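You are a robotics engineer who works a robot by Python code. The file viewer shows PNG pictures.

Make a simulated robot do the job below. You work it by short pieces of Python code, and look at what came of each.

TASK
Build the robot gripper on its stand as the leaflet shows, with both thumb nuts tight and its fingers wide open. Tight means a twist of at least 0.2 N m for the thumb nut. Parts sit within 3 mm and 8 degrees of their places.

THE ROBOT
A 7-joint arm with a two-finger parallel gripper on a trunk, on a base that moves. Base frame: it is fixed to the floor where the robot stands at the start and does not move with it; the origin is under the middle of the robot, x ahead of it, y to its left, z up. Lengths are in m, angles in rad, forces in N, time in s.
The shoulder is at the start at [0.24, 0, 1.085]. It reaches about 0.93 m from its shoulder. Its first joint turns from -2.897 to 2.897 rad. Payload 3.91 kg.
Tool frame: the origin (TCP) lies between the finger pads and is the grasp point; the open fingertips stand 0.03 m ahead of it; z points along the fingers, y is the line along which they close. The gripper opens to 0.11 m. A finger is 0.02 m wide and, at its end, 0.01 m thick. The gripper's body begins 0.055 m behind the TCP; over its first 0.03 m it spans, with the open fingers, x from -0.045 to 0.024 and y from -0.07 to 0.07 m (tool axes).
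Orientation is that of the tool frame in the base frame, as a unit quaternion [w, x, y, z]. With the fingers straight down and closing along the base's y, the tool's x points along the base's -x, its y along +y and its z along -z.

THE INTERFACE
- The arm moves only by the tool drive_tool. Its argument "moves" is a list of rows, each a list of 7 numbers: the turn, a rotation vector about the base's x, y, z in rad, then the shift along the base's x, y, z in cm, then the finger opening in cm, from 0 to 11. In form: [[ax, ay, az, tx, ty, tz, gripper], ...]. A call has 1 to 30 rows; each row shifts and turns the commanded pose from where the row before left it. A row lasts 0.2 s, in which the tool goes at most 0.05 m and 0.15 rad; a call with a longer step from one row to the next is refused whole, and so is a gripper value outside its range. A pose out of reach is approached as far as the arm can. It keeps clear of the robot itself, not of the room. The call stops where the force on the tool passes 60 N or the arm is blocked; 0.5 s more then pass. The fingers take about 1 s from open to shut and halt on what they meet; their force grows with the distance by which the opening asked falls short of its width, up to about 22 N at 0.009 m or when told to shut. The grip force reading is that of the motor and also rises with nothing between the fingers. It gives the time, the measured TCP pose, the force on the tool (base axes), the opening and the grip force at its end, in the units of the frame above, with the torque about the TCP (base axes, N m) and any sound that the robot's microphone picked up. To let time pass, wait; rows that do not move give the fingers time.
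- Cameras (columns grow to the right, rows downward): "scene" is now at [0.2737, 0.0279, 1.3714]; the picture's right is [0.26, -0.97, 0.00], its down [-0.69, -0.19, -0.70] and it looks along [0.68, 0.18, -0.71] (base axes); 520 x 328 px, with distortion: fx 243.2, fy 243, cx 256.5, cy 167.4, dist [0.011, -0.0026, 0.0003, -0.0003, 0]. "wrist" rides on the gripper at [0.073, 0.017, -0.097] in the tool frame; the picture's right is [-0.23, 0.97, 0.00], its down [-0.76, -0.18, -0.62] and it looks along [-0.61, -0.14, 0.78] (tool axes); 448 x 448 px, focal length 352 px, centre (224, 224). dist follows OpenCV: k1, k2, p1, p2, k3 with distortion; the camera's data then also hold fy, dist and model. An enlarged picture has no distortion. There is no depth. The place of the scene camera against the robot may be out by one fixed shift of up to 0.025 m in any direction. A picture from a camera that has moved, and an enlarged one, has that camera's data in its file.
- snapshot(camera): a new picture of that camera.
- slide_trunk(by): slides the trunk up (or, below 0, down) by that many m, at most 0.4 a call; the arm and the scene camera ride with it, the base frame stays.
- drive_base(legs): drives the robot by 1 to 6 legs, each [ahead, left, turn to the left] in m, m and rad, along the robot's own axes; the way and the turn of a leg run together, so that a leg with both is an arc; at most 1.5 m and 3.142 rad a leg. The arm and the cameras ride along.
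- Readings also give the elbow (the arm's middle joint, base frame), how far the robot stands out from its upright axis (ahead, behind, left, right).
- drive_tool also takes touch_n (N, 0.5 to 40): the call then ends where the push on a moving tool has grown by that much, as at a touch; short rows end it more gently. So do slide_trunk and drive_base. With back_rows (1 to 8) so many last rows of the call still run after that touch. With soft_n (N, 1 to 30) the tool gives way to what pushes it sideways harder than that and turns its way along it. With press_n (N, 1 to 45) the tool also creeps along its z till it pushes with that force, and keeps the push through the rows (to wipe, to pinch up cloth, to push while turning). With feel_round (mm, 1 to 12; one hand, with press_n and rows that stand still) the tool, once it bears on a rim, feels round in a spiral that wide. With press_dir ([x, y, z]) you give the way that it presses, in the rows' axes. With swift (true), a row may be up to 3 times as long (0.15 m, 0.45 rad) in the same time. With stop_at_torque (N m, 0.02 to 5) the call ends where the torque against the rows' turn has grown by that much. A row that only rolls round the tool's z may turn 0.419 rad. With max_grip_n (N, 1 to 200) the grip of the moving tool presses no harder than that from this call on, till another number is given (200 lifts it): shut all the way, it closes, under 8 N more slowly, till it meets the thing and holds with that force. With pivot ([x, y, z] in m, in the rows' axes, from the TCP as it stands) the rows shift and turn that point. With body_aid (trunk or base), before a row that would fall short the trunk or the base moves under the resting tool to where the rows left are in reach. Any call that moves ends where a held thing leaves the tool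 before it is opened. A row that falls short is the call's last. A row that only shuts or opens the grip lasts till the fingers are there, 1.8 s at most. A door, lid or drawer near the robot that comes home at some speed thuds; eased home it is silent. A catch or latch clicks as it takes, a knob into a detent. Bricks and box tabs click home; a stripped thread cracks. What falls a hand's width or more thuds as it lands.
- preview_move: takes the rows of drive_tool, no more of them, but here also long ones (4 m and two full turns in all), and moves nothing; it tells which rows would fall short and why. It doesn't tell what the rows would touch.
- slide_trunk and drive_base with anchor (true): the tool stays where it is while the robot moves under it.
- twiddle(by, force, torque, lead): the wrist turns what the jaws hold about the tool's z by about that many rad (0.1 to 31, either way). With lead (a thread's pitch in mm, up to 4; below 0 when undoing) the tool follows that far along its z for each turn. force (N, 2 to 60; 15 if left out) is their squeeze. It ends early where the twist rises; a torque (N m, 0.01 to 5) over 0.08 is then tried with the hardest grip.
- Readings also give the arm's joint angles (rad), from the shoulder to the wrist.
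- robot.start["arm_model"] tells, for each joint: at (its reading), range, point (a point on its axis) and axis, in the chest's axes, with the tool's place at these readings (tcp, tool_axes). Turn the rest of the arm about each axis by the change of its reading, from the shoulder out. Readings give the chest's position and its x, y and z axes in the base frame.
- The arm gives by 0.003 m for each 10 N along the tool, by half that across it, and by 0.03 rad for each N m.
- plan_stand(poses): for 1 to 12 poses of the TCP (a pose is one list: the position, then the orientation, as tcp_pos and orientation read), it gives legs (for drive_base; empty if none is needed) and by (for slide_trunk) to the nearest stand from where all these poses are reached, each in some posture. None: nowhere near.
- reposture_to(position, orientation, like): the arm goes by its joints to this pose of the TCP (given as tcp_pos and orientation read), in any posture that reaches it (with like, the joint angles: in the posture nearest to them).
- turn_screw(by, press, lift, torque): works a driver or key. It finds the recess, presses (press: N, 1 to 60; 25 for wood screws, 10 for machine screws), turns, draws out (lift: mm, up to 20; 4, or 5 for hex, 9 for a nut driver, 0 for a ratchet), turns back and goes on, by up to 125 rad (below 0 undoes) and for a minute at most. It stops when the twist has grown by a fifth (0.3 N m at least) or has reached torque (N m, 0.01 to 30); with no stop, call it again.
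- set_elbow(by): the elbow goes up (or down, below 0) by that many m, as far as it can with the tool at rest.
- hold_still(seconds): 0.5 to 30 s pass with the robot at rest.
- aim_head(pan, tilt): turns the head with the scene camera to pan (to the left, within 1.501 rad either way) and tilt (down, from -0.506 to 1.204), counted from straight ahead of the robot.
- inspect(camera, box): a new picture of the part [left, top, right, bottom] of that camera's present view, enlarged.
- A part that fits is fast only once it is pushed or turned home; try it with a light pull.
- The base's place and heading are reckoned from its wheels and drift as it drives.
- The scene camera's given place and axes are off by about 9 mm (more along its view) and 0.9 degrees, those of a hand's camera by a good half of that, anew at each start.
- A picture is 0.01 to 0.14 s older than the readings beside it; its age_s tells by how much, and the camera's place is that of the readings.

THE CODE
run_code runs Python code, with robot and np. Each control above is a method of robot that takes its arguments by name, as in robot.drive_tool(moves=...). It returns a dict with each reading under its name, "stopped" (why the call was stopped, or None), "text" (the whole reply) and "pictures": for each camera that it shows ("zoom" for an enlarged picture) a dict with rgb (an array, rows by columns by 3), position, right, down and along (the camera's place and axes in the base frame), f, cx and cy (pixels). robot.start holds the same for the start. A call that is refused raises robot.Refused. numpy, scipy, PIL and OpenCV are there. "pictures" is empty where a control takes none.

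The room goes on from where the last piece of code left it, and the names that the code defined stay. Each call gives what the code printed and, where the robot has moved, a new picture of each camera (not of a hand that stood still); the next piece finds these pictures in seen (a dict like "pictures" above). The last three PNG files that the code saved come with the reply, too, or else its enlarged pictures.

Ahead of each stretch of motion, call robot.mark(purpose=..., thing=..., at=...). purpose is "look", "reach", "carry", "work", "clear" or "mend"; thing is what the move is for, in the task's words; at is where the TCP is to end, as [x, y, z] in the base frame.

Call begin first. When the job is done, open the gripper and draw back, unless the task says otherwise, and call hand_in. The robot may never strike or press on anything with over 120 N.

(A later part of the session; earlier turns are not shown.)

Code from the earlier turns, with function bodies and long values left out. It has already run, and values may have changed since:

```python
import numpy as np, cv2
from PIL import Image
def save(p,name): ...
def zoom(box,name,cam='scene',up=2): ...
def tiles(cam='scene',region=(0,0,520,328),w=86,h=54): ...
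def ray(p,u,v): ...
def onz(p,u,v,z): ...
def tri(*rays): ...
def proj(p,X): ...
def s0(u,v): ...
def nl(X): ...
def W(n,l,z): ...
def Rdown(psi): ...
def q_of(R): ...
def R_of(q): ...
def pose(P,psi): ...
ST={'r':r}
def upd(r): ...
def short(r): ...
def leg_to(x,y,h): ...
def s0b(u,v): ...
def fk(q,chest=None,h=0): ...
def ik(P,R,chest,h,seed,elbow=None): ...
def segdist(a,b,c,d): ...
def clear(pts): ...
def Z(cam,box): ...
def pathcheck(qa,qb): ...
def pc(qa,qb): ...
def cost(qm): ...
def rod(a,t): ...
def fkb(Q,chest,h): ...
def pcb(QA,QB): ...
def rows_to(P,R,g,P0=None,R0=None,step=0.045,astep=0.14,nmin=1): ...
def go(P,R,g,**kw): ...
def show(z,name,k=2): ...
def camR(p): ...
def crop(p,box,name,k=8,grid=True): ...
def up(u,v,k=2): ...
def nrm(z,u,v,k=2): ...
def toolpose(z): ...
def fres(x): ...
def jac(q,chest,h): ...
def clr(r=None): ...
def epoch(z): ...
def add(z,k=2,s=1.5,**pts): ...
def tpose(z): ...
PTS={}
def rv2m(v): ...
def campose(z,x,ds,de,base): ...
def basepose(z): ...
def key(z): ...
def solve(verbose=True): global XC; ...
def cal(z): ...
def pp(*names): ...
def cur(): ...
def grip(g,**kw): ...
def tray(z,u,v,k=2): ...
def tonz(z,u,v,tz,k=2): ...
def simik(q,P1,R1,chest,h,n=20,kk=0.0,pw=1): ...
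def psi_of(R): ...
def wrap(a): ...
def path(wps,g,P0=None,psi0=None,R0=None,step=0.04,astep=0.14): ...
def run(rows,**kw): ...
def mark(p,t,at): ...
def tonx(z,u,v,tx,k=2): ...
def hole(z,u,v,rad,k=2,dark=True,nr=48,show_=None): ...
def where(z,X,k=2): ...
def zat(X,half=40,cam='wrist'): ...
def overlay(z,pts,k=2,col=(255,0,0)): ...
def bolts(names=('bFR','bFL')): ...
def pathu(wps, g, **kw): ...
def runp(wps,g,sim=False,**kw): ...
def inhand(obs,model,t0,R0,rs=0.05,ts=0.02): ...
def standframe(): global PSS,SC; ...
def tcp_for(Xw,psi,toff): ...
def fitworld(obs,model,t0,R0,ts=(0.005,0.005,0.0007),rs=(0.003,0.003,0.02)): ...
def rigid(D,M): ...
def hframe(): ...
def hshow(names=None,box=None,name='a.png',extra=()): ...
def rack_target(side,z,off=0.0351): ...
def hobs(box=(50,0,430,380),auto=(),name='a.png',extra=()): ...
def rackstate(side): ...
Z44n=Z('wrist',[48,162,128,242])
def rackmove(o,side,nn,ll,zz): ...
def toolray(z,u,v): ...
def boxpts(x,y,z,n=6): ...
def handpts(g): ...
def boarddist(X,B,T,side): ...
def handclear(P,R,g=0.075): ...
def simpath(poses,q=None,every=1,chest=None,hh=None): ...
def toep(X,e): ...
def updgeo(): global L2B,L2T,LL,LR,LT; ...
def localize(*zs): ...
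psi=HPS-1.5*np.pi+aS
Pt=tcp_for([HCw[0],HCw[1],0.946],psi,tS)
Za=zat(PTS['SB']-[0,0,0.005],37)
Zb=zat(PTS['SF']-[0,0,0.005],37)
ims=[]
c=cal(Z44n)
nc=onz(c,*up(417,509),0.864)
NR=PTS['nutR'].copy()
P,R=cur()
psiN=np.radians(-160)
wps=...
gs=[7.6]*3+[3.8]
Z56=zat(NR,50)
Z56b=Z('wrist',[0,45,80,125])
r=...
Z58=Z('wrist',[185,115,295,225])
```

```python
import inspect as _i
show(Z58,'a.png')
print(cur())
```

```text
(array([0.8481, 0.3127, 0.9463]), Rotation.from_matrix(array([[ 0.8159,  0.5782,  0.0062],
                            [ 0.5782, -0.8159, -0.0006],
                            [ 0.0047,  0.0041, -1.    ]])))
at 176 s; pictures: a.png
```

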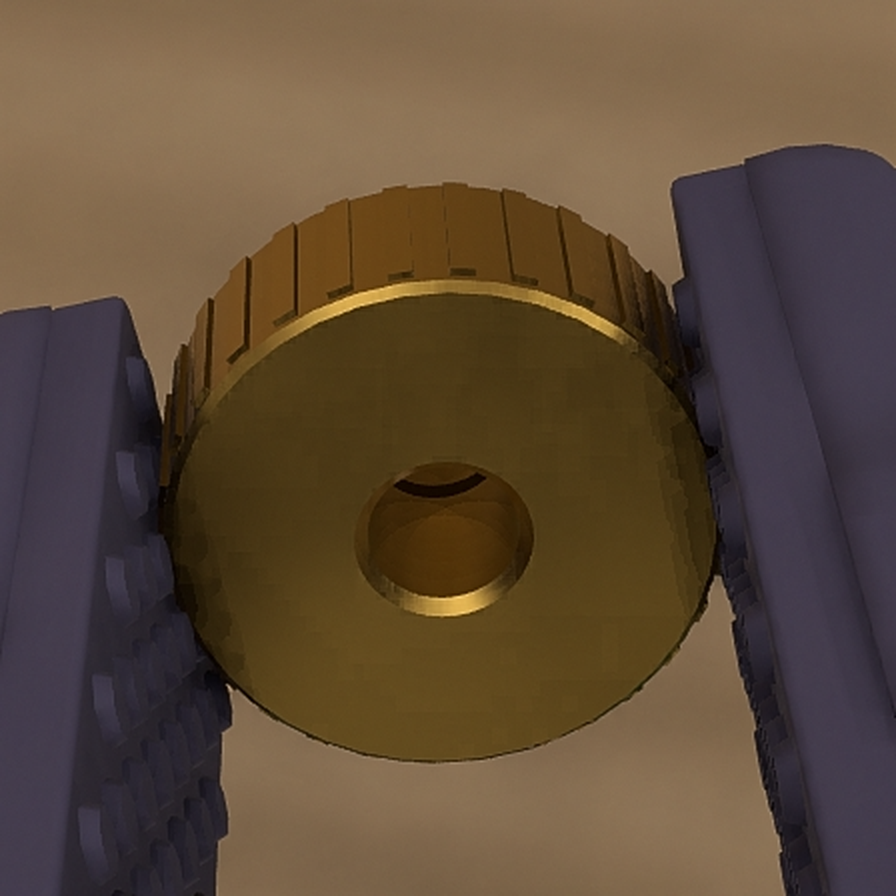

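```python
for tz in (0.016,0.018,0.020,0.022,0.024):
    c=tonz(Z58,444,538,tz)
    pts=np.array([tonz(Z58,u,v,tz) for u,v in [(445,280),(160,525),(722,520),(440,762),(300,320),(600,320),(230,680),(650,680)]])
    A=np.c_[2*pts[:,:2],np.ones(len(pts))];s=np.linalg.lstsq(A,(pts[:,:2]**2).sum(1),rcond=None)[0];r=np.sqrt(s[2]+s[0]**2+s[1]**2)
    print(tz,np.round(c*1000,2),'outer c',np.round(s[:2]*1000,2),'dia',round(2000*r,2), 'hole',np.round(np.linalg.norm(tonz(Z58,354,540,tz)-tonz(Z58,535,537,tz))*1000,2))
for tz in (0.028,0.030,0.032):
    print(tz,np.round(tonz(Z58,447,184,tz)*1000,2))
print({k:nl(PTS[k]) for k in ('SF','SB','HR','HB','nutL','nutR')})
```

```text
0.016 [ 2.3   0.39 16.  ] outer c [2.41 0.33] dia 24.03 hole 7.78
0.018 [ 1.08  0.22 18.  ] outer c [1.18 0.16] dia 24.48 hole 7.93
0.02 [-0.15  0.04 20.  ] outer c [-0.05 -0.02] dia 24.94 hole 8.08
0.022 [-1.38 -0.13 22.  ] outer c [-1.28 -0.19] dia 25.39 hole 8.23
0.024 [-2.61 -0.31 24.  ] outer c [-2.5  -0.37] dia 25.85 hole 8.37
0.028 [12.71  3.02 28.  ]
0.03 [11.79  2.91 30.  ]
0.032 [10.86  2.8  32.  ]
{'SF': array([ 0.9527, -0.1596,  0.9394]), 'SB': array([ 1.005 , -0.1597,  0.9394]), 'HR': array([ 0.9789, -0.1006,  0.9202]), 'HB': array([ 0.9787, -0.2186,  0.9202]), 'nutL': array([0.9081, 0.1701, 0.8639]), 'nutR': array([0.9007, 0.0809, 0.8642])}
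at 176 s; pictures: none, as the robot has not moved
```

```python
NUTB=np.array([0.0011,0.0002,0.032])
ps=np.radians(-35)
Ph=tcp_for(PTS['SB']+[0,0,0.006],ps,NUTB);print(nl(Ph))
wps=[(W(0.915,0.04,0.995),np.radians(-135)),(W(0.985,-0.13,1.005),np.radians(-55)),(Ph,ps)]
rows=runp(wps,0,sim=2)
```

```text
[ 1.0058 -0.1605  0.9774]
[ 1.45  1.79 -1.6   2.49 -1.47  1.38  0.54] el [ 0.69 -0.22  1.23] tcp [0.904 0.07  0.966] [0.361 0.326 0.364] hand L/main 0.218 0.292
[ 1.51  1.77 -1.51  2.43 -1.4   1.46  0.15] el [ 0.67 -0.22  1.23] tcp [0.914 0.042 0.994] [0.38  0.326 0.337] hand L/main 0.216 0.267
[ 1.56  1.74 -1.5   2.37 -1.4   1.5  -0.23] el [ 0.65 -0.22  1.22] tcp [0.925 0.011 0.999] [0.387 0.31  0.305] hand L/main 0.202 0.244
[ 1.59  1.72 -1.49  2.28 -1.41  1.53 -0.61] el [ 0.64 -0.23  1.21] tcp [ 0.938 -0.023  1.001] [0.393 0.286 0.269] hand L/main 0.19 0.214
[ 1.61  1.7  -1.49  2.19 -1.42  1.56 -0.99] el [ 0.63 -0.23  1.21] tcp [ 0.952 -0.059  1.003] [0.395 0.256 0.232] hand L/main 0.179 0.184
[ 1.62  1.69 -1.5   2.09 -1.44  1.57 -1.37] el [ 0.63 -0.23  1.2 ] tcp [ 0.967 -0.093  1.005] [0.394 0.225 0.197] hand L/main 0.166 0.149
[ 1.6   1.68 -1.51  1.99 -1.45  1.58 -1.73] el [ 0.64 -0.23  1.2 ] tcp [ 0.982 -0.124  1.005] [0.389 0.195 0.166] hand L/main 0.156 0.109
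[ 1.58  1.66 -1.54  1.89 -1.48  1.57 -2.07] el [ 0.64 -0.23  1.19] tcp [ 0.997 -0.149  0.992] [0.376 0.164 0.14 ] hand L/main 0.141 0.074
[ 1.56  1.64 -1.56  1.85 -1.5   1.56 -2.24] el [ 0.65 -0.23  1.18] tcp [ 1.006 -0.16   0.977] [0.368 0.146 0.128] hand L/main 0.132 0.057
16 every row is in reach
at 176 s; pictures: scene, wrist
```

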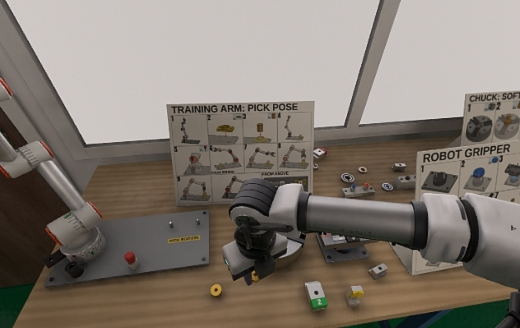

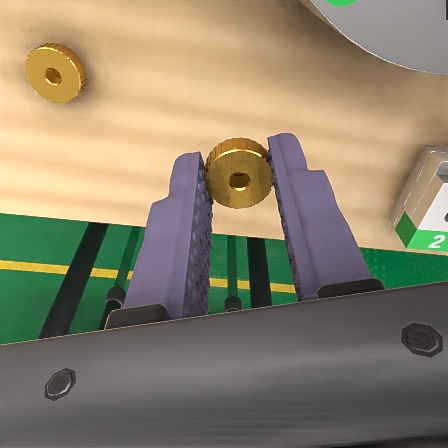

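```python
mark('carry','thumb nut (first)',Ph-[0,0,0.008])
r=runp(wps,0)
Z59=hobs(box=(30,0,430,400))
```

```text
t 180.0 stop: None | tcp [1.013  0.1054 0.9767] nl [ 1.0057 -0.1606  0.9767] q [0.001, 0.178, 0.984, 0.001] F [0.0, 0.3, -0.9] M [-0.03, -0.01, 0.02] grip 0.0237 22.5
   joints [1.56, 1.627, -1.553, 1.85, -1.513, 1.571, -2.232] elbow [ 0.6512 -0.2291  1.1793] base [0.3298, 0.2232, 0.264] trunk [-0.675, 0.007]
   >> joints allow a turn about the tool's z of: [5.236, -0.698]
   clear [0.365 0.147 0.129]
{'HR': (602, -90), 'HB': (189, 413), 'HAx': (353, 222), 'SF': (210, 135), 'SB': (464, 344), 'CFL': (515, -367), 'CBL': (779, 0), 'CFR': (37, 367), 'CBR': (273, 512), 'PFL': (423, -124), 'PBL': (622, 100), 'PFR': (129, 302), 'PBR': (312, 428)}
at 180 s; pictures: scene, wrist, a.png
```

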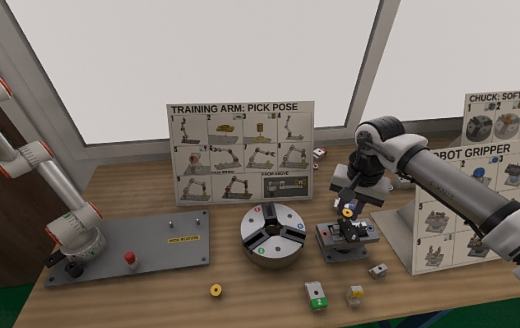

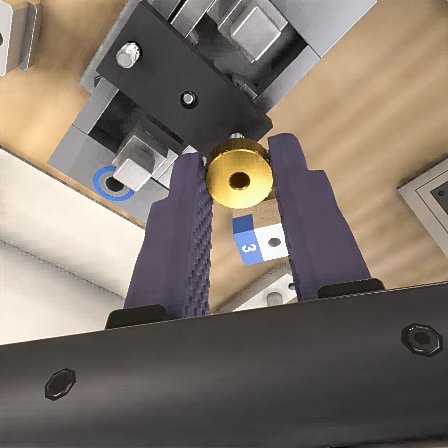

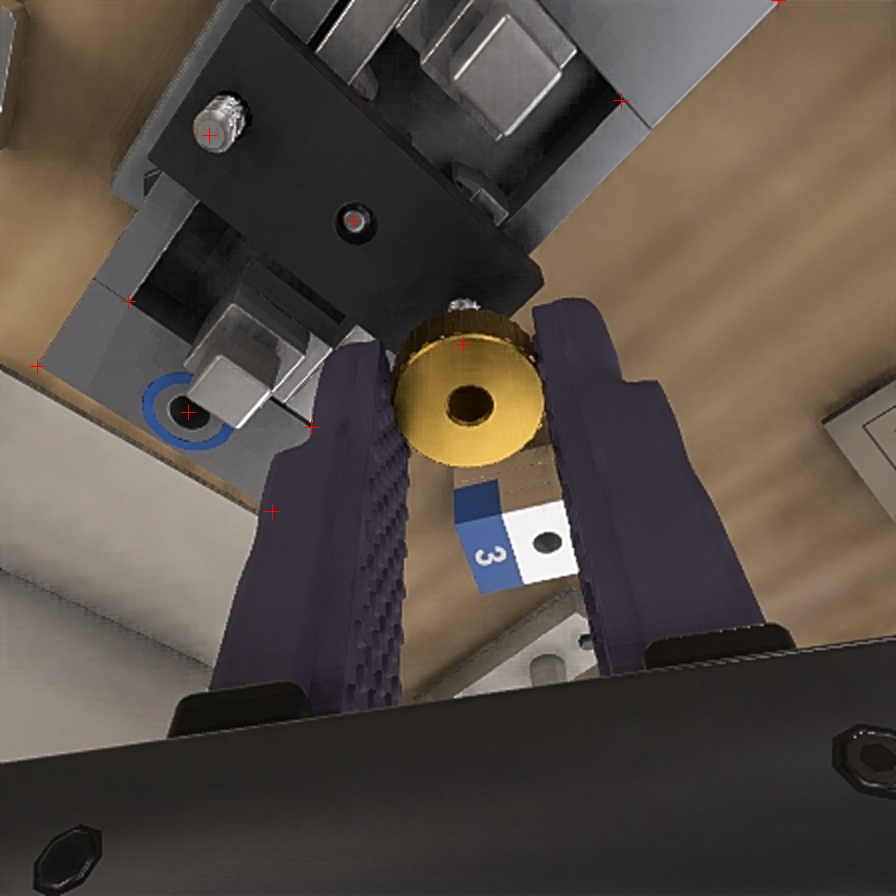

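```python
Z59a=zat(PTS['SF'],40);Image.fromarray(overlay(Z59a,[PTS['SF']])).save('a.png');print(where(Z59a,PTS['SF']))
Z59b=zat(PTS['HB']+[0,0,0.0],60);Image.fromarray(overlay(Z59b,[PTS['HB'],PTS['CFR'],PTS['PFR']])).save('b.png');print([where(Z59b,PTS[k]) for k in ('HB','CFR','PFR')])
Z59c=Z('wrist',[185,95,305,215]);Image.fromarray(overlay(Z59c,[PTS['SB'],PTS['SB']-[0,0,0.0113],PTS['PBL']])).save('c.png')
```

```text
[443.921  450.3675]
[array([449.3841, 444.8763]), array([-54.019 , 286.9283]), array([248.1895,  71.3244])]
at 180 s; pictures: a.png, b.png, c.png
```

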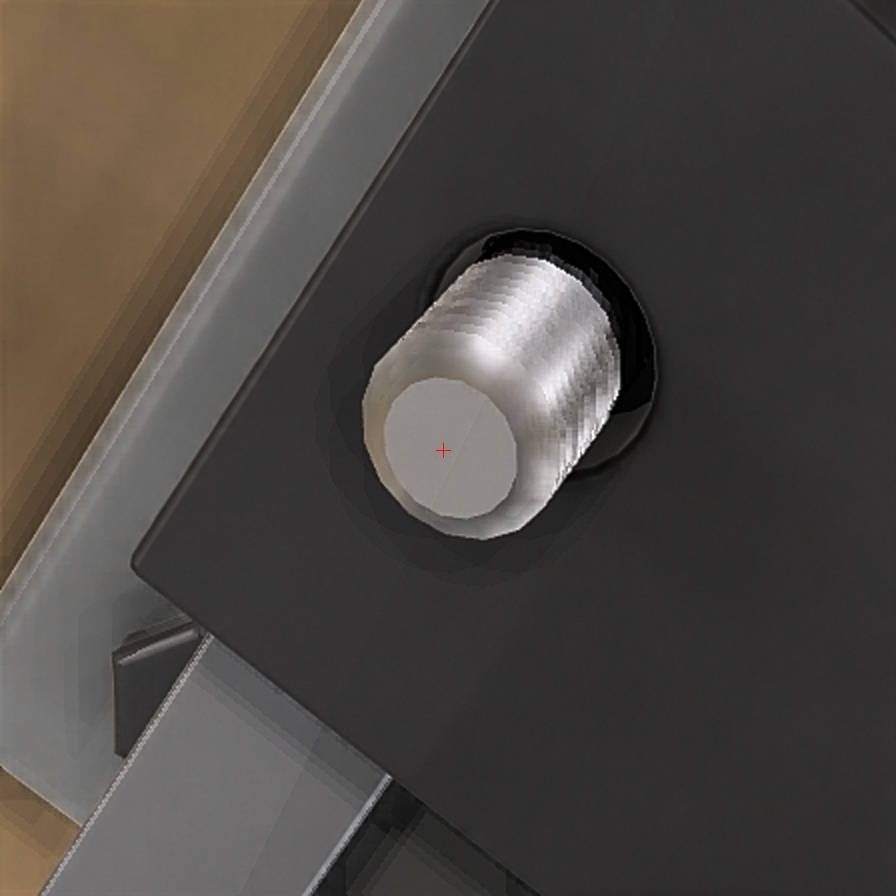

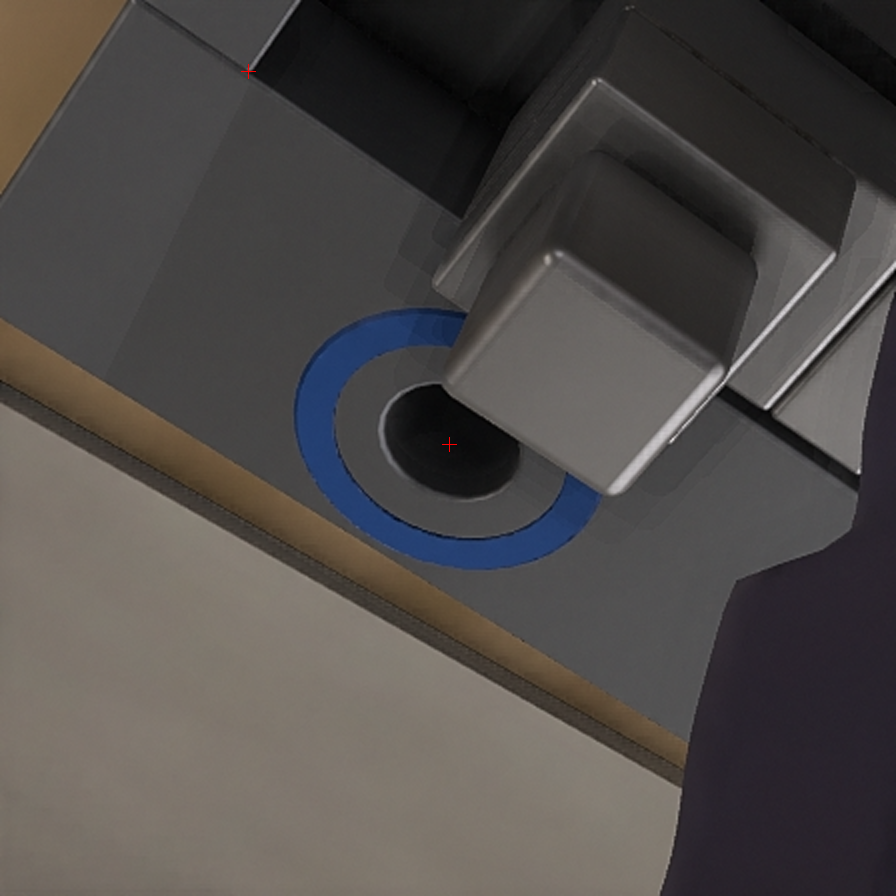

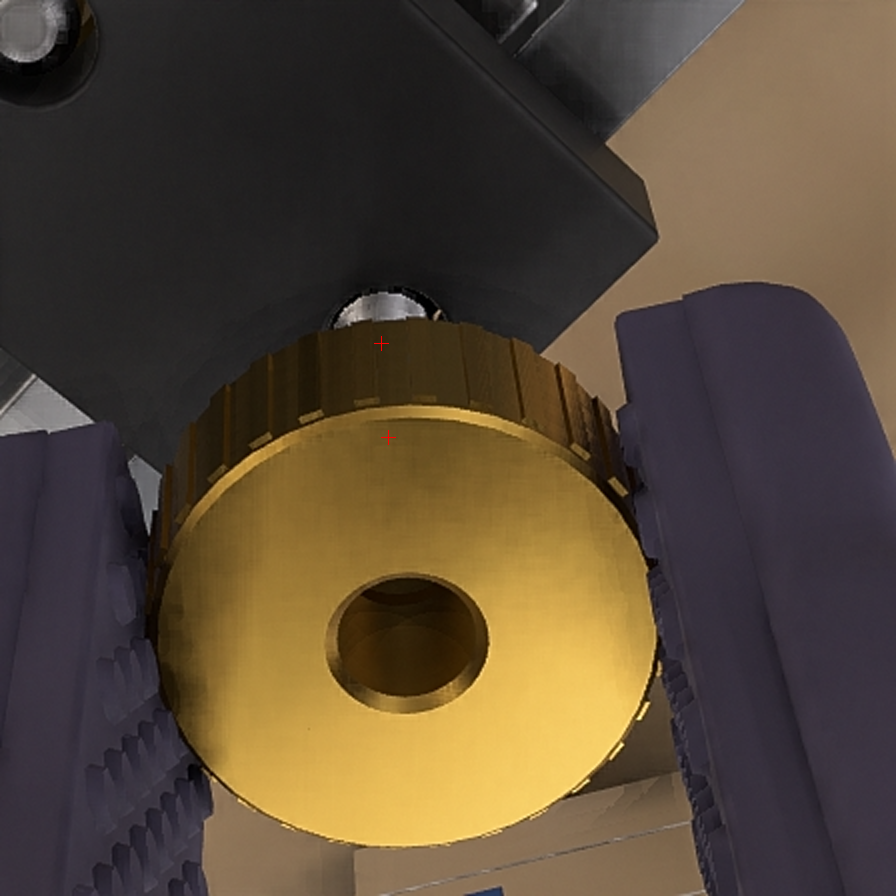

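```python
add(Z59a,s=1.0,SF=(450,448));add(Z59b,s=1.0,HB=(452,440),PFR=(250,70))
add(Z59,s=1.0,PBL=(623,101),CFR=(38,367))
localize(Z59)
print(np.round(tonz(Z59c,407,643,0.018)*1000,2))
P,R=cur();nb=P+R.apply(NUTB);d=PTS['SB']-nb;print('nut bottom',nl(nb),'d',d*1000, 'tilt',np.degrees(R.apply([0,0,1])[:2]))
```

```text
loc [-0.0001 -0.0001  0.0004  0.0001 -0.0008  0.0006] [-0.2  0.1 -0.5  2.   1.  -1.2 -0.5 -0.9  0.4 -1.7]
[ 1.05  0.21 18.  ]
nut bottom [ 1.0055 -0.1599  0.9454] d [-0.5938  0.1158 -6.0425] tilt [0.2008 0.0986]
at 180 s; pictures: none, as the robot has not moved
```

```python
mark('carry','thumb nut (first)',P+d-[0,0,0.004])
rows=[[0,0,0,d[0]*100,d[1]*100,-0.3,0]]+[[0,0,0,0,0,-0.2,0]]*5
r=run(rows,touch_n=4)
P,R=cur();print(nl(P+R.apply(NUTB)))
```

```text
t 181.5 stop: stopped in row 5: the force on the tool changed by as much as was asked; the commanded pose now lies on the row's line, as far along as the tool got | tcp [1.0127 0.1062 0.9714] nl [ 1.0056 -0.1597  0.9714] q [0.001, 0.177, 0.984, 0.0] F [-0.3, 0.4, -0.2] M [0.02, 0.06, 0.03] grip 0.0237 22.4
   joints [1.562, 1.62, -1.564, 1.854, -1.522, 1.562, -2.232] elbow [ 0.6515 -0.2267  1.1784] base [0.3298, 0.2232, 0.264] trunk [-0.674, 0.008]
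   >> joints allow a turn about the tool's z of: [5.236, -0.698]
   >> stopped in row 5: the force on the tool changed by as much as was asked; the commanded pose now lies on the row's line, as far along as the tool got
   clear [0.364 0.144 0.129]
[ 1.0051 -0.1593  0.9397]
at 182 s; pictures: scene, wrist
```

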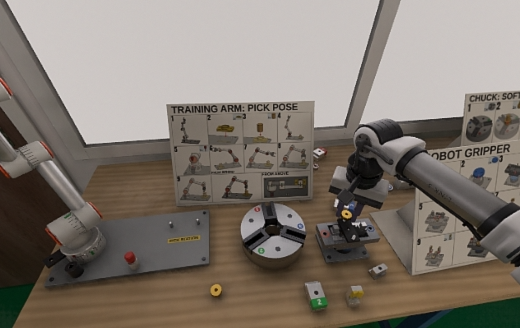

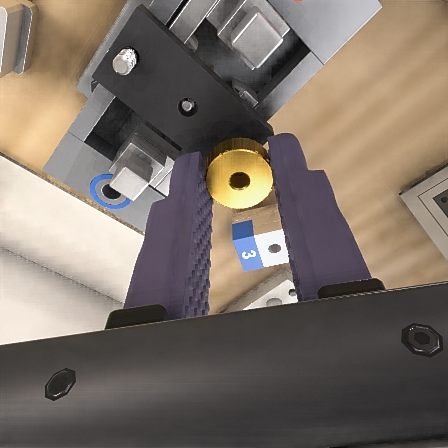

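```python
Z60c=Z('wrist',[185,95,305,215]);Image.fromarray(overlay(Z60c,[PTS['SB'],PTS['SB']-[0,0,0.0113]])).save('a.png')
Z60s=zat(PTS['SB'],22,'scene');show(Z60s,'b.png')
```

```text
at 182 s; pictures: a.png, b.png
```

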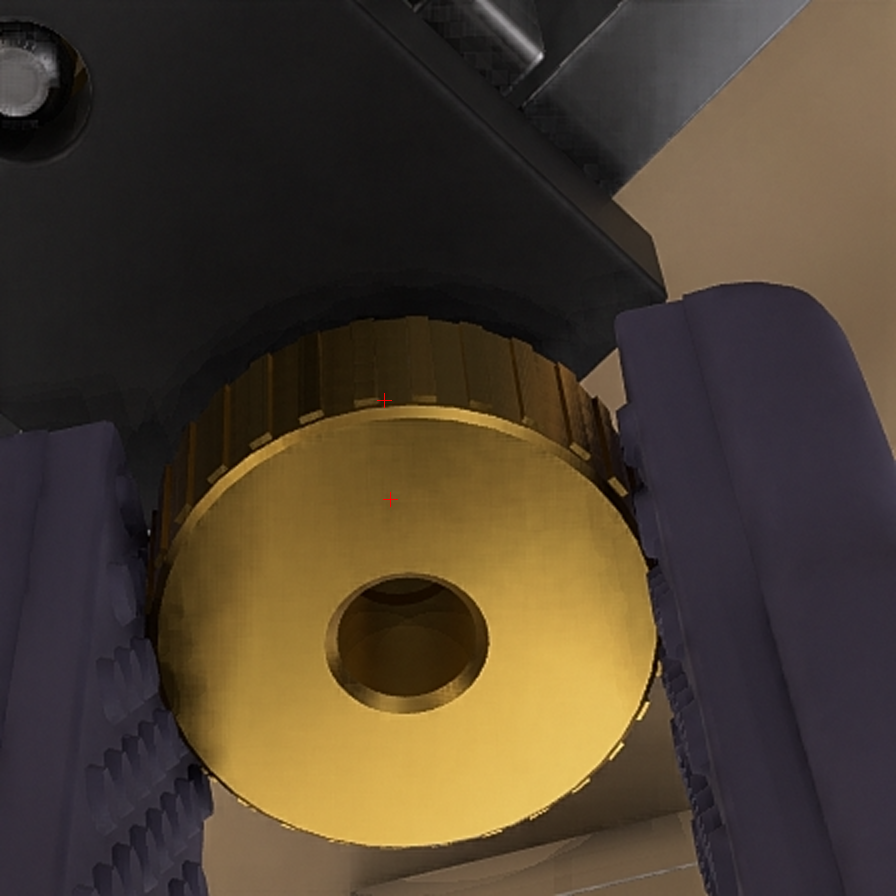

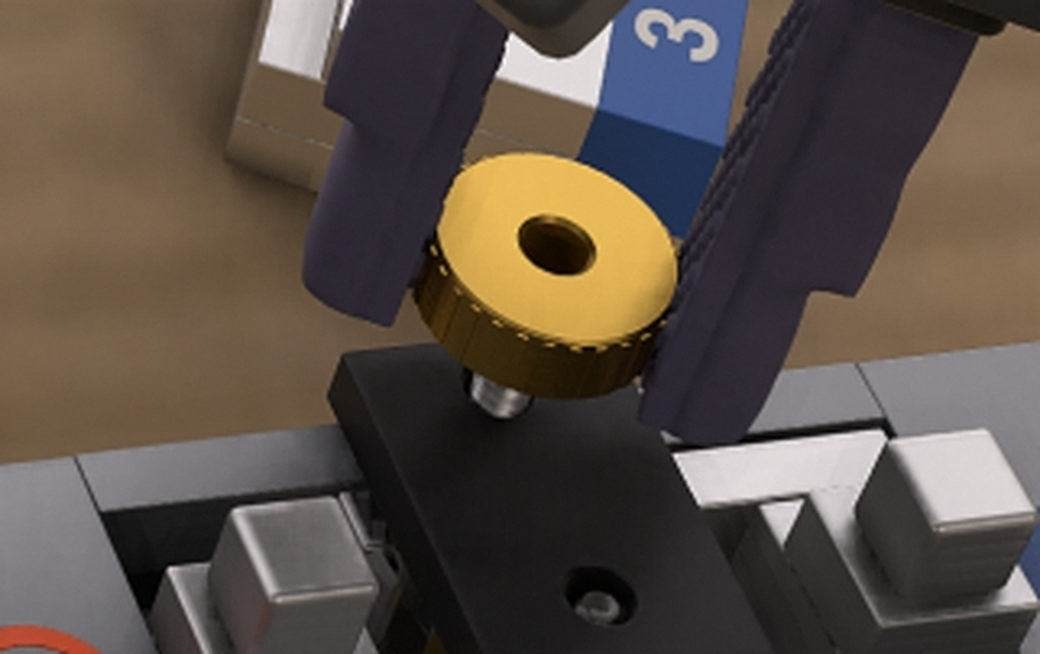

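```python
P,R=cur();piv=R.apply(NUTB);mark('work','thumb nut (first)',P-[0,0,0.001])
rows=[[0,0,0,0,0,0,0]]*2+[[0,0,-0.15,0,0,0,0]]*28
print(robot.preview_move(moves=rows)['text'])
r=run(rows,press_n=4,pivot=[float(v) for v in piv],stop_at_torque=0.2)
P,R=cur();print(nl(P+R.apply(NUTB)),np.degrees(psi_of(R)))
ST['psi']=ST['psi']-4.2+wrap(psi_of(R)-(ST['psi']-4.2));print(np.degrees(ST['psi']))
```

```text
every row is in reach
t 188.2 stop: None | tcp [1.0125 0.1075 0.9655] nl [ 1.0058 -0.1584  0.9655] q [0.0, 0.759, -0.651, -0.001] F [-2.0, -1.6, 2.6] M [0.02, 0.04, -0.01] grip 0.0235 22.3
   joints [1.55, 1.758, -1.686, 1.854, -1.421, 1.414, 1.96] elbow [ 0.6557 -0.2245  1.2227] base [0.3298, 0.2232, 0.264] trunk [-0.674, 0.008]
   >> joints allow a turn about the tool's z of: [1.047, -4.887]
   clear [0.384 0.142 0.13 ]
[ 1.0053 -0.1602  0.9338] -276.2238255459145
-276.2238255459145
at 188 s; pictures: scene, wrist
```

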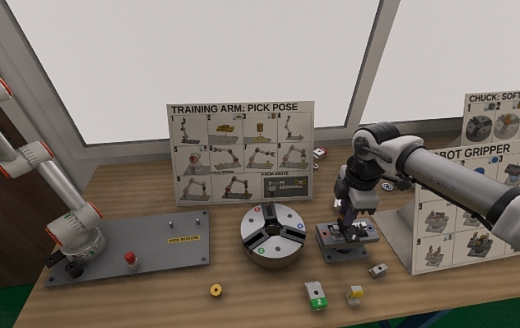

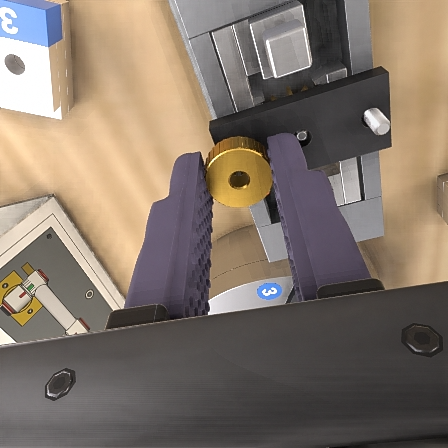

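```python
Z61c=Z('wrist',[185,95,305,215]);Image.fromarray(overlay(Z61c,[PTS['SB']])).save('a.png')
Z61s=zat(PTS['SB'],22,'scene');show(Z61s,'b.png')
Z61=hobs(box=(130,0,430,300),name='c.png')
```

```text
{'HR': (577, 695), 'HB': (394, -138), 'HAx': (517, 402), 'SF': (760, 379), 'SB': (329, 508), 'CFL': (763, 699), 'CBL': (422, 781), 'CFR': (680, -420), 'CBR': (84, -149), 'PFL': (706, 591), 'PBL': (426, 665), 'PFR': (635, -59), 'PBR': (239, 94)}
at 188 s; pictures: a.png, b.png, c.png
```

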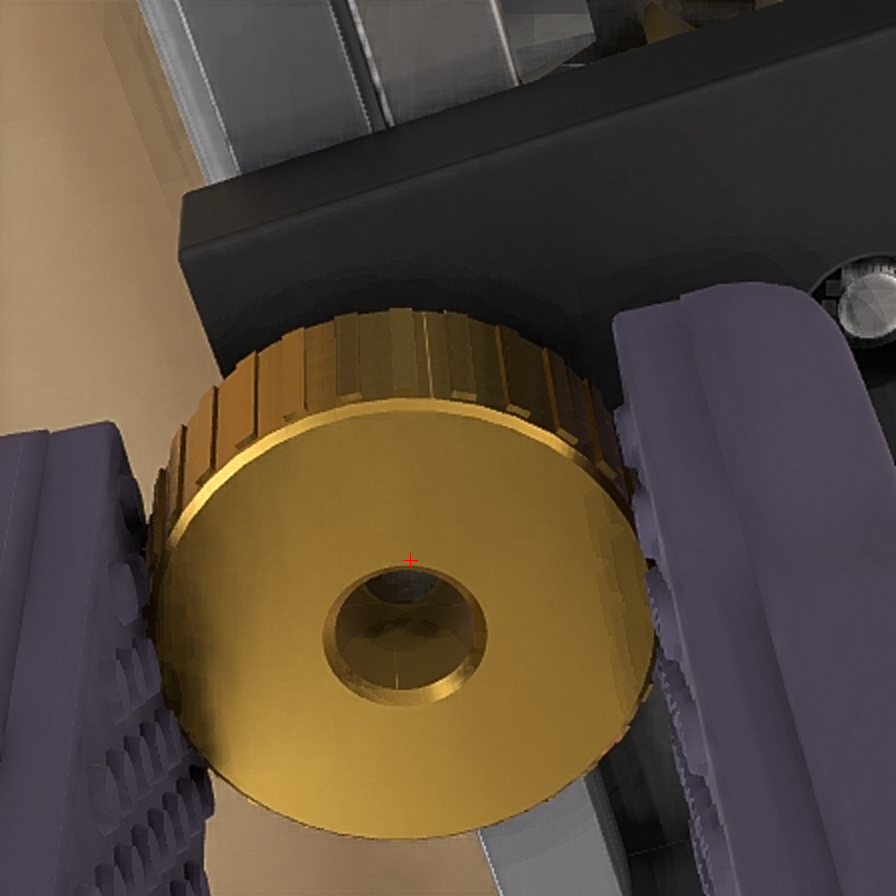

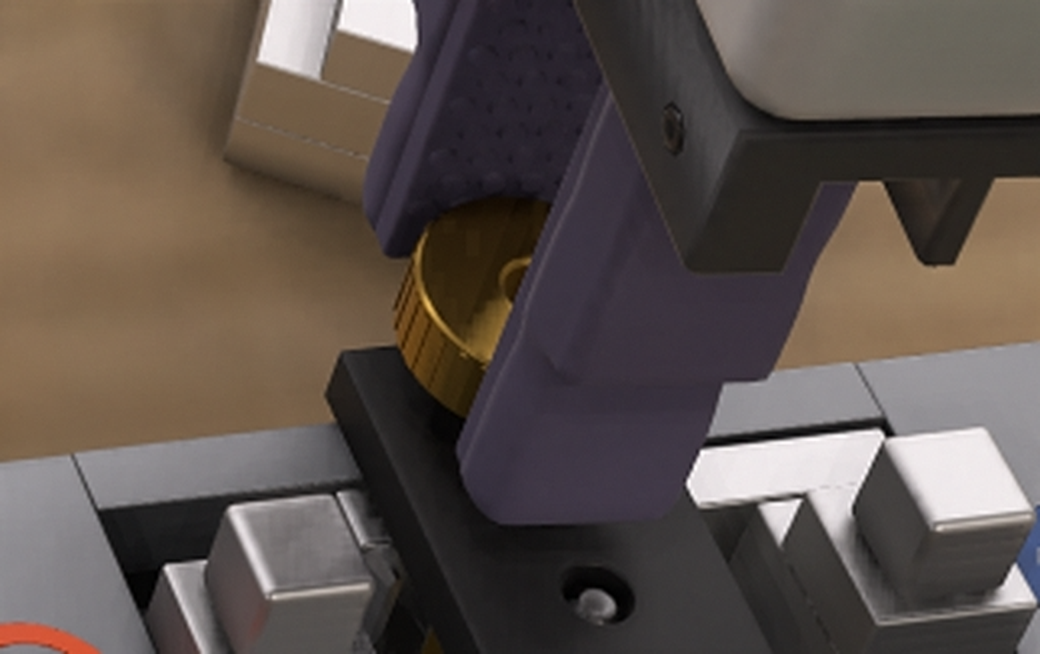

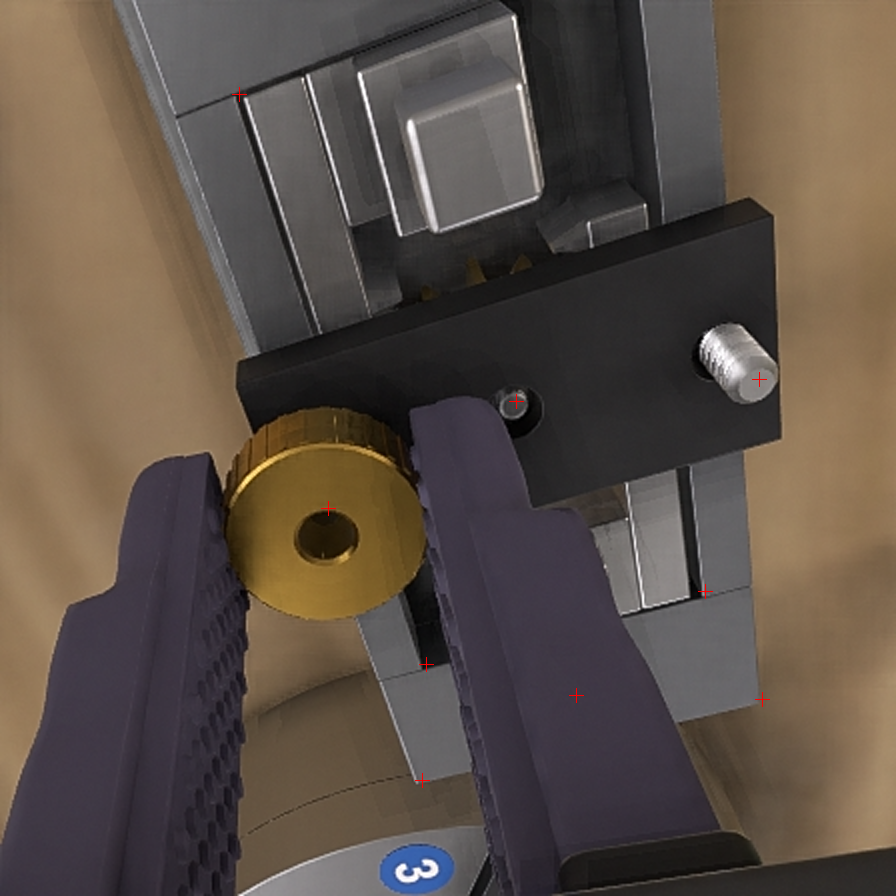

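```python
add(Z61,s=1.0,SF=(756,382),PBR=(240,96),CBL=(418,783),CFL=(760,702),PBL=(422,668))
localize(Z61)
P,R=cur()
for tz in (0.017,0.018,0.019):
    c=tonz(Z61c,404.5,636,tz);print(np.round(c*1000,2),nl(P+R.apply(c)))
print('stud in tool',np.round(R.inv().apply(PTS['SB']-P)*1000,2),'tilt',np.degrees(R.apply([0,0,1])[:2]))
print(robot.twiddle.__doc__)
```

```text
loc [-0.0003 -0.0002 -0.0001 -0.0011 -0.0002  0.003 ] [ 0.4  0.9 -1.9  0.2  0.9 -0.2 -0.3 -0.8  1.7 -0.7]
[ 2.07  0.26 17.  ] [ 1.0048 -0.1613  0.9487]
[ 1.46  0.17 18.  ] [ 1.0049 -0.1607  0.9477]
[ 0.85  0.08 19.  ] [ 1.0051 -0.1601  0.9467]
stud in tool [ 0.4   0.23 26.33] tilt [-0.0998 -0.0277]
None
at 188 s; pictures: none, as the robot has not moved
```

```python
mark('work','thumb nut (first)',P-[0,0,0.005])
r=upd(robot.twiddle(by=31,force=15,torque=0.3,lead=1.0));short(r);print(clr())
Z62c=Z('wrist',[165,85,315,235]);Image.fromarray(overlay(Z62c,[PTS['SB']])).save('a.png')
Z62s=zat(PTS['SB'],22,'scene');show(Z62s,'b.png')
```

```text
t 247.8 stop: None | tcp [1.0109 0.1074 0.9624] nl [ 1.0042 -0.1581  0.9624] q [0.003, -0.488, 0.873, -0.004] F [-0.4, 0.7, -0.2] M [-0.01, 0.0, -0.02] grip 0.0378 0.1
   joints [1.559, 1.738, -1.679, 1.868, -1.45, 1.414, 2.677] elbow [ 0.6509 -0.2237  1.218 ] base [0.3298, 0.2232, 0.264] trunk [-0.673, 0.009]
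   >> mean force: [0.16, -0.02, -0.33]
   >> fingers rolled: 16.406
   >> strokes: 6
[0.383 0.143 0.131]
at 248 s; pictures: scene, wrist, a.png, b.png
```

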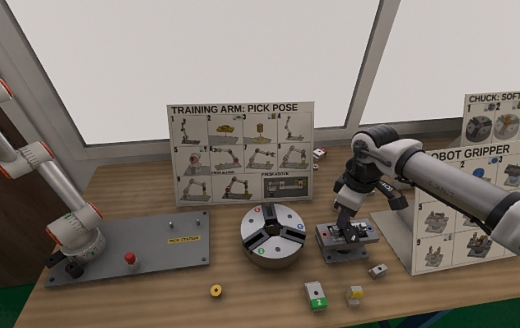

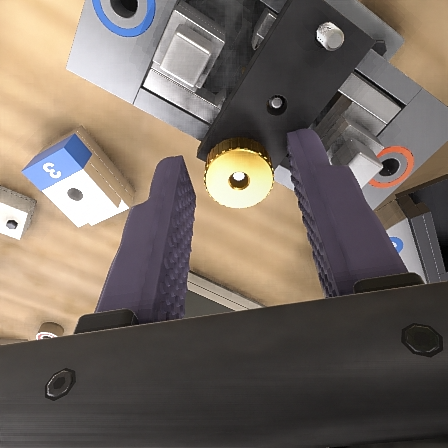

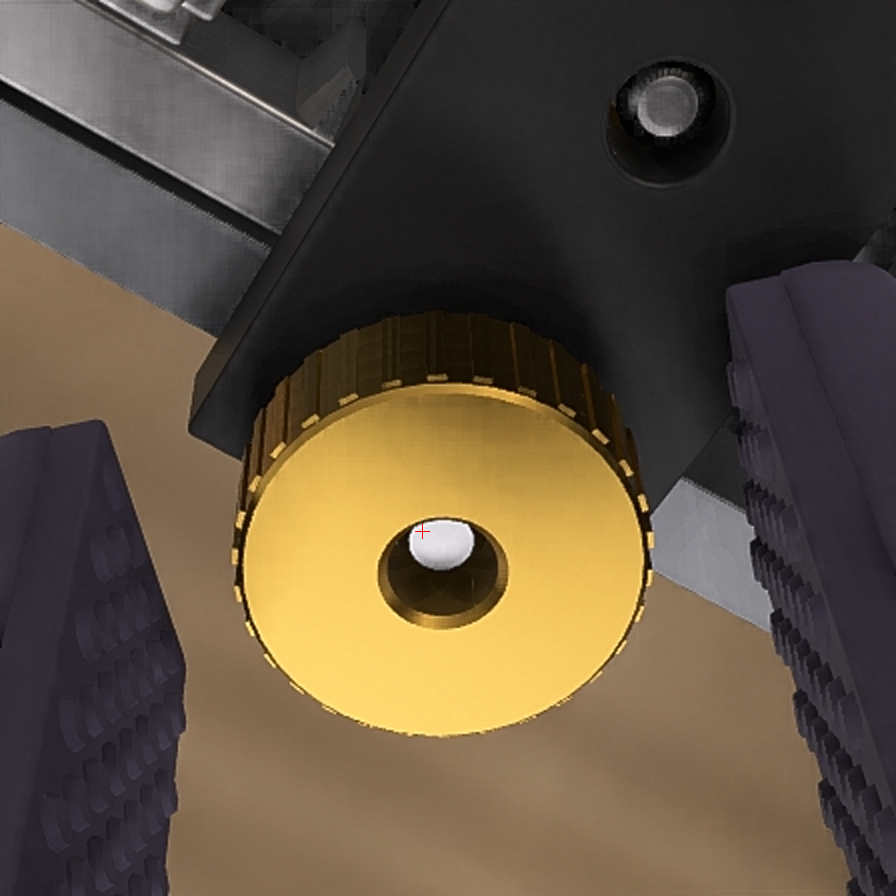

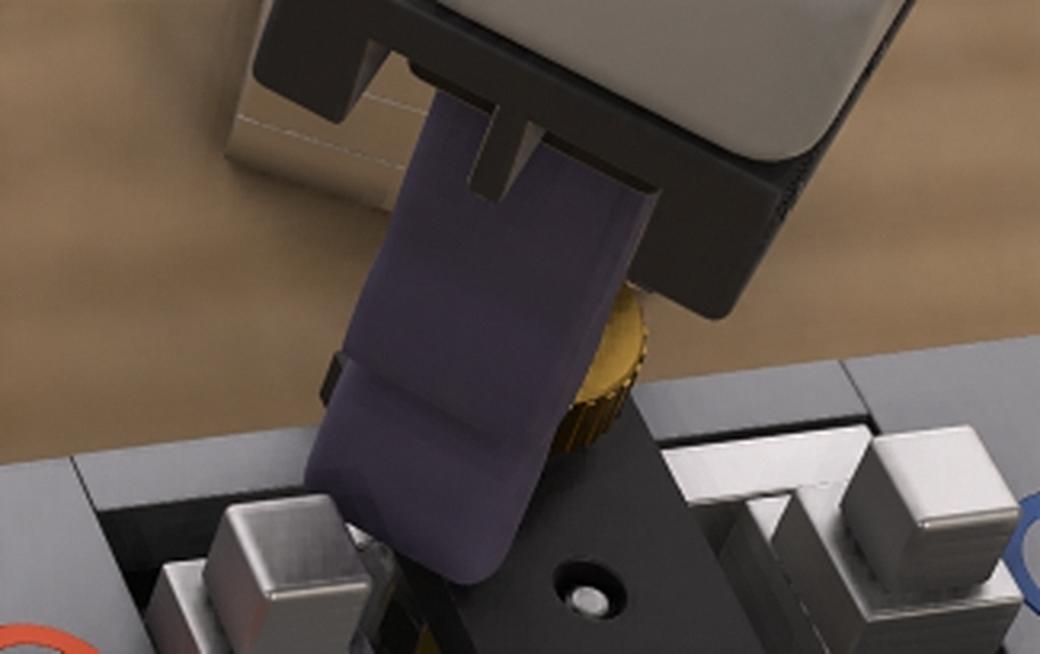

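```python
print(r['text'])
P,R=cur();mark('work','thumb nut (first)',P-[0,0,0.0025])
r=upd(robot.twiddle(by=20,force=15,torque=0.3,lead=1.0));short(r);print(clr());print(r['text'])
Z63c=Z('wrist',[165,85,315,235]);Image.fromarray(overlay(Z63c,[PTS['SB']])).save('a.png')
Z63s=zat(PTS['SB'],22,'scene');show(Z63s,'b.png')
```

```text
clock: 247.8
tcp_pos: [1.0109, 0.1074, 0.9624]
orientation: [0.003, -0.488, 0.873, -0.004]
wrist_force: [-0.4, 0.7, -0.2]
mean force: [0.16, -0.02, -0.33]
moment: [-0.01, 0.0, -0.02]
grip_width: 0.0378
grip_force: 0.1
joint angles: [1.559, 1.738, -1.679, 1.868, -1.45, 1.414, 2.677]
elbow: [0.6866, -0.0475, 1.218]
trunk travel left (down, up): [-0.673, 0.009]
robot x, y, heading: [0.3298, 0.2232, 0.264]
stands out: [0.688, 0.34, 0.34, 0.42]
chest position: [0.4613, 0.2573, 1.1608]
chest axes: [[0.9655, 0.2606, 0.0], [-0.2606, 0.9655, 0.0], [0.0, 0.0, 1.0]]
head pan, tilt: [-0.15, 0.719]
fingers rolled: 16.406
strokes: 6
t 306.0 stop: the twist at the wrist rose to the torque asked for | tcp [1.0108 0.1065 0.9604] nl [ 1.0039 -0.1589  0.9604] q [0.001, 0.942, 0.336, 0.001] F [-0.4, -0.1, 0.4] M [-0.02, 0.0, 0.02] grip 0.0376 0.0
   joints [1.562, 1.543, -1.543, 1.859, -1.592, 1.604, -0.124] elbow [ 0.6475 -0.2305  1.1541] base [0.3298, 0.2232, 0.264] trunk [-0.678, 0.004]
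   >> mean force: [-0.09, 0.26, -0.12]
   >> fingers rolled: 9.18
   >> strokes: 6
   >> stopped: the twist at the wrist rose to the torque asked for
[0.353 0.141 0.13 ]
clock: 306.0
tcp_pos: [1.0108, 0.1065, 0.9604]
orientation: [0.001, 0.942, 0.336, 0.001]
wrist_force: [-0.4, -0.1, 0.4]
mean force: [-0.09, 0.26, -0.12]
moment: [-0.02, 0.0, 0.02]
grip_width: 0.0376
grip_force: 0.0
joint angles: [1.562, 1.543, -1.543, 1.859, -1.592, 1.604, -0.124]
elbow: [0.6851, -0.0549, 1.1541]
trunk travel left (down, up): [-0.678, 0.004]
robot x, y, heading: [0.3298, 0.2232, 0.264]
stands out: [0.731, 0.34, 0.34, 0.42]
chest position: [0.4599, 0.2569, 1.163]
chest axes: [[0.9655, 0.2606, 0.0], [-0.2606, 0.9655, 0.0], [0.0, 0.0, 1.0]]
head pan, tilt: [-0.15, 0.719]
fingers rolled: 9.18
strokes: 6
stopped: the twist at the wrist rose to the torque asked for
at 306 s; pictures: scene, wrist, a.png, b.png
```

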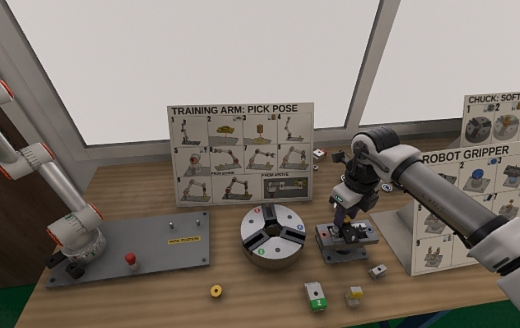

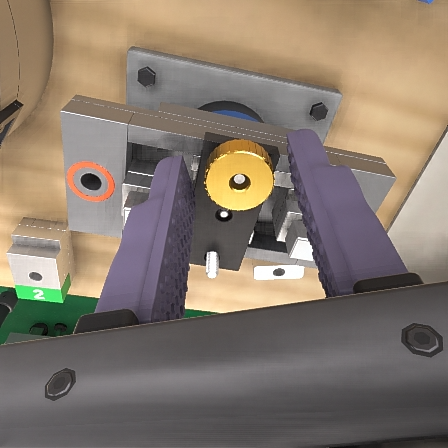

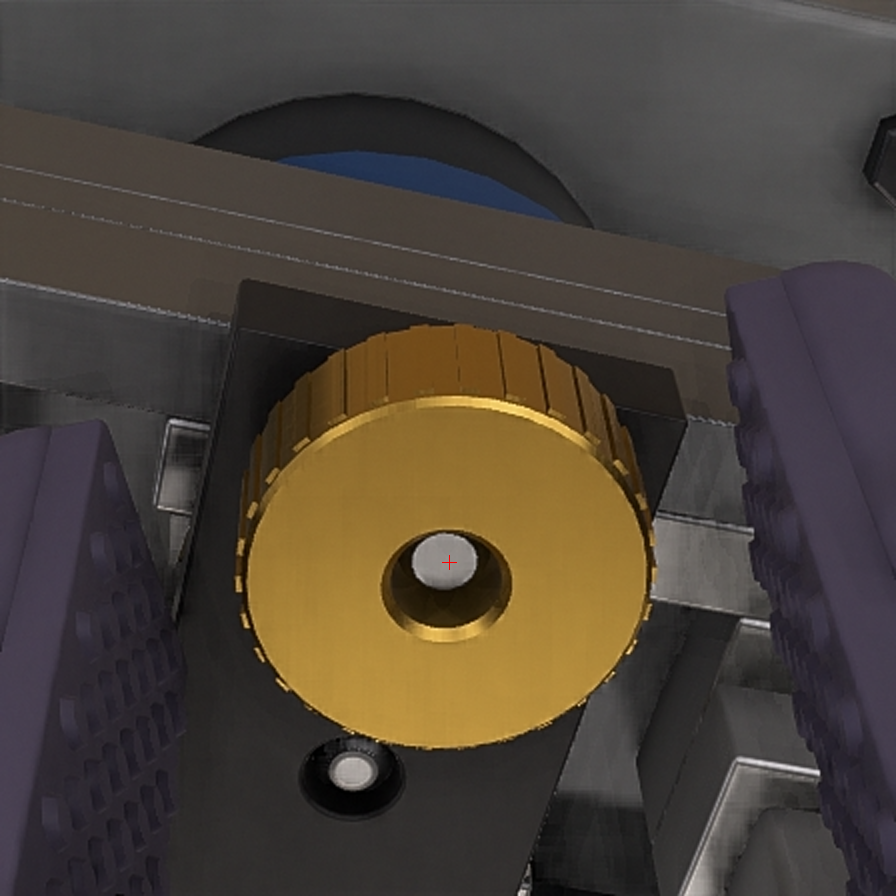

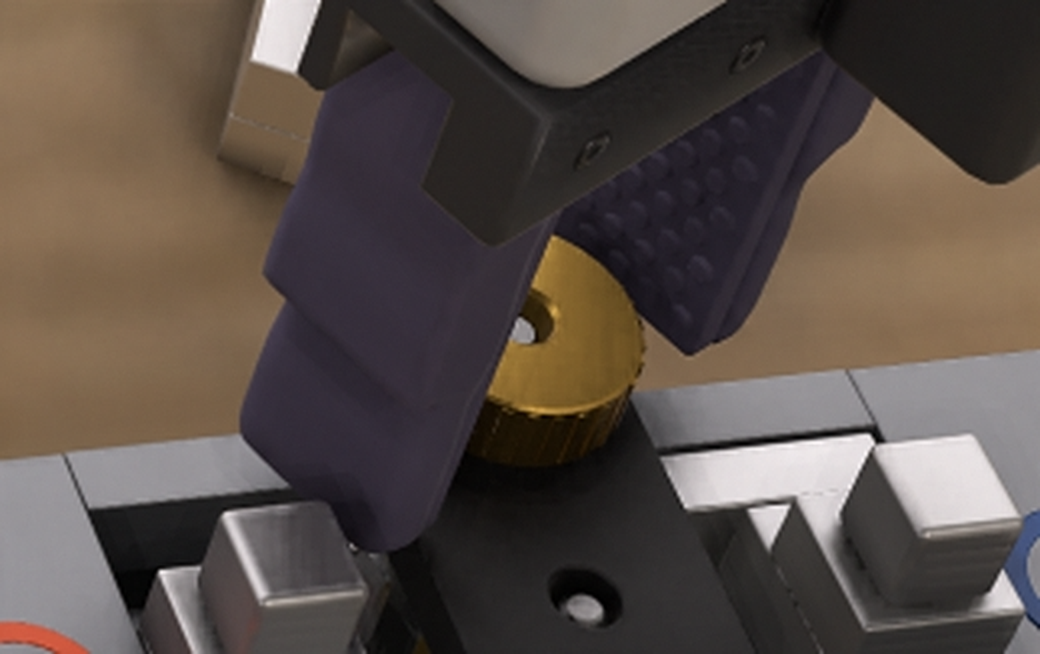

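```python
P,R=cur();print(np.degrees(psi_of(R)));ST['psi']=psi_of(R) if psi_of(R)<0 else psi_of(R)-2*np.pi
print(np.degrees(ST['psi']))
Xn=onz(cal(Z56b),*up(323,499),0.864);print(nl(Xn),nl(PTS['nutL']))
st=tonz(Z63c,444,561,(P[2]-0.9393));print('stud top in tool',st*1000)
for dz in (0.002,0.003,0.004):print(dz,tonz(Z63c,446,586,(P[2]-0.9393-dz))*1000)
ps=np.radians(-100)
wps=[(P+[0,0,0.035],ST['psi']),(W(0.96,-0.02,1.005),np.radians(-130)),(W(0.915,0.14,0.975),np.radians(-104)),(np.r_[Xn[:2],0.92],ps)]
rows=runp(wps,3.8,sim=2)
```

```text
-155.80953051856457
-155.80953051856457
[0.908  0.1698 0.864 ] [0.9081 0.1701 0.8639]
stud top in tool [-0.1936  0.0187 21.5388]
0.002 [-0.7429 -0.0364 19.5388]
0.003 [-0.1203  0.052  18.5388]
0.004 [ 0.5023  0.1405 17.5388]
[ 1.56  1.6  -1.49  1.86 -1.52  1.64 -0.13] el [ 0.65 -0.23  1.18] tcp [ 1.004 -0.157  0.998] [0.364 0.159 0.131] hand L/main 0.143 0.057
[ 1.56  1.64 -1.48  2.06 -1.47  1.61 -0.16] el [ 0.65 -0.23  1.19] tcp [ 0.981 -0.086  1.004] [0.371 0.224 0.204] hand L/main 0.164 0.132
[ 1.52  1.66 -1.48  2.24 -1.44  1.59 -0.17] el [ 0.67 -0.23  1.2 ] tcp [ 0.958 -0.013  1.005] [0.363 0.279 0.278] hand L/main 0.179 0.211
[ 1.41  1.68 -1.48  2.37 -1.43  1.55 -0.14] el [ 0.7  -0.22  1.21] tcp [0.937 0.059 0.998] [0.335 0.306 0.351] hand L/main 0.191 0.294
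[ 1.23  1.68 -1.53  2.46 -1.47  1.51 -0.08] el [ 0.76 -0.2   1.2 ] tcp [0.918 0.13  0.98 ] [0.291 0.289 0.423] hand L/main 0.198 0.368
[ 1.09  1.62 -1.72  2.47 -1.66  1.44 -0.01] el [ 0.81 -0.17  1.18] tcp [0.908 0.17  0.92 ] [0.251 0.251 0.463] hand L/main 0.19 0.41
11 every row is in reach
at 306 s; pictures: scene, wrist
```

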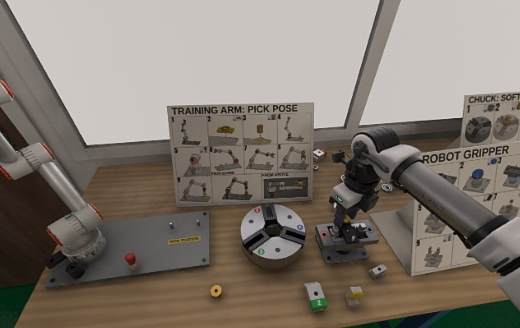

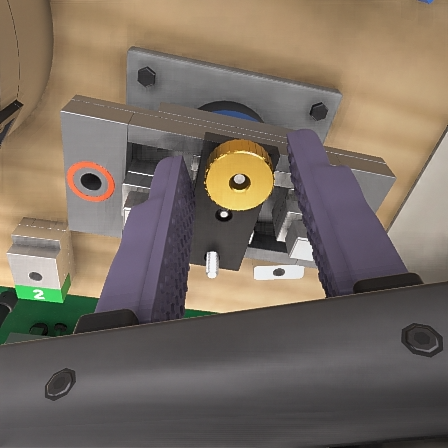

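```python
mark('reach','thumb nut (second)',np.r_[Xn[:2],0.8822])
r=runp(wps,3.8)
Z64=zat(Xn,45);Image.fromarray(overlay(Z64,[Xn])).save('a.png');print(where(Z64,Xn))
Z64s=zat(PTS['SB'],22,'scene');show(Z64s,'b.png')
```

```text
t 308.6 stop: None | tcp [0.8329 0.3993 0.9205] nl [0.9079 0.1699 0.9205] q [0.0, 0.675, 0.738, -0.003] F [0.2, -0.4, -1.0] M [0.03, -0.05, 0.0] grip 0.0376 0.2
   joints [1.105, 1.522, -1.682, 2.475, -1.686, 1.543, -0.021] elbow [ 0.8081 -0.1772  1.1375] base [0.3298, 0.2232, 0.264] trunk [-0.678, 0.004]
   >> joints allow a turn about the tool's z of: [3.142, -2.967]
   clear [0.236 0.236 0.464]
[443.3881 448.5767]
at 309 s; pictures: scene, wrist, a.png, b.png
```

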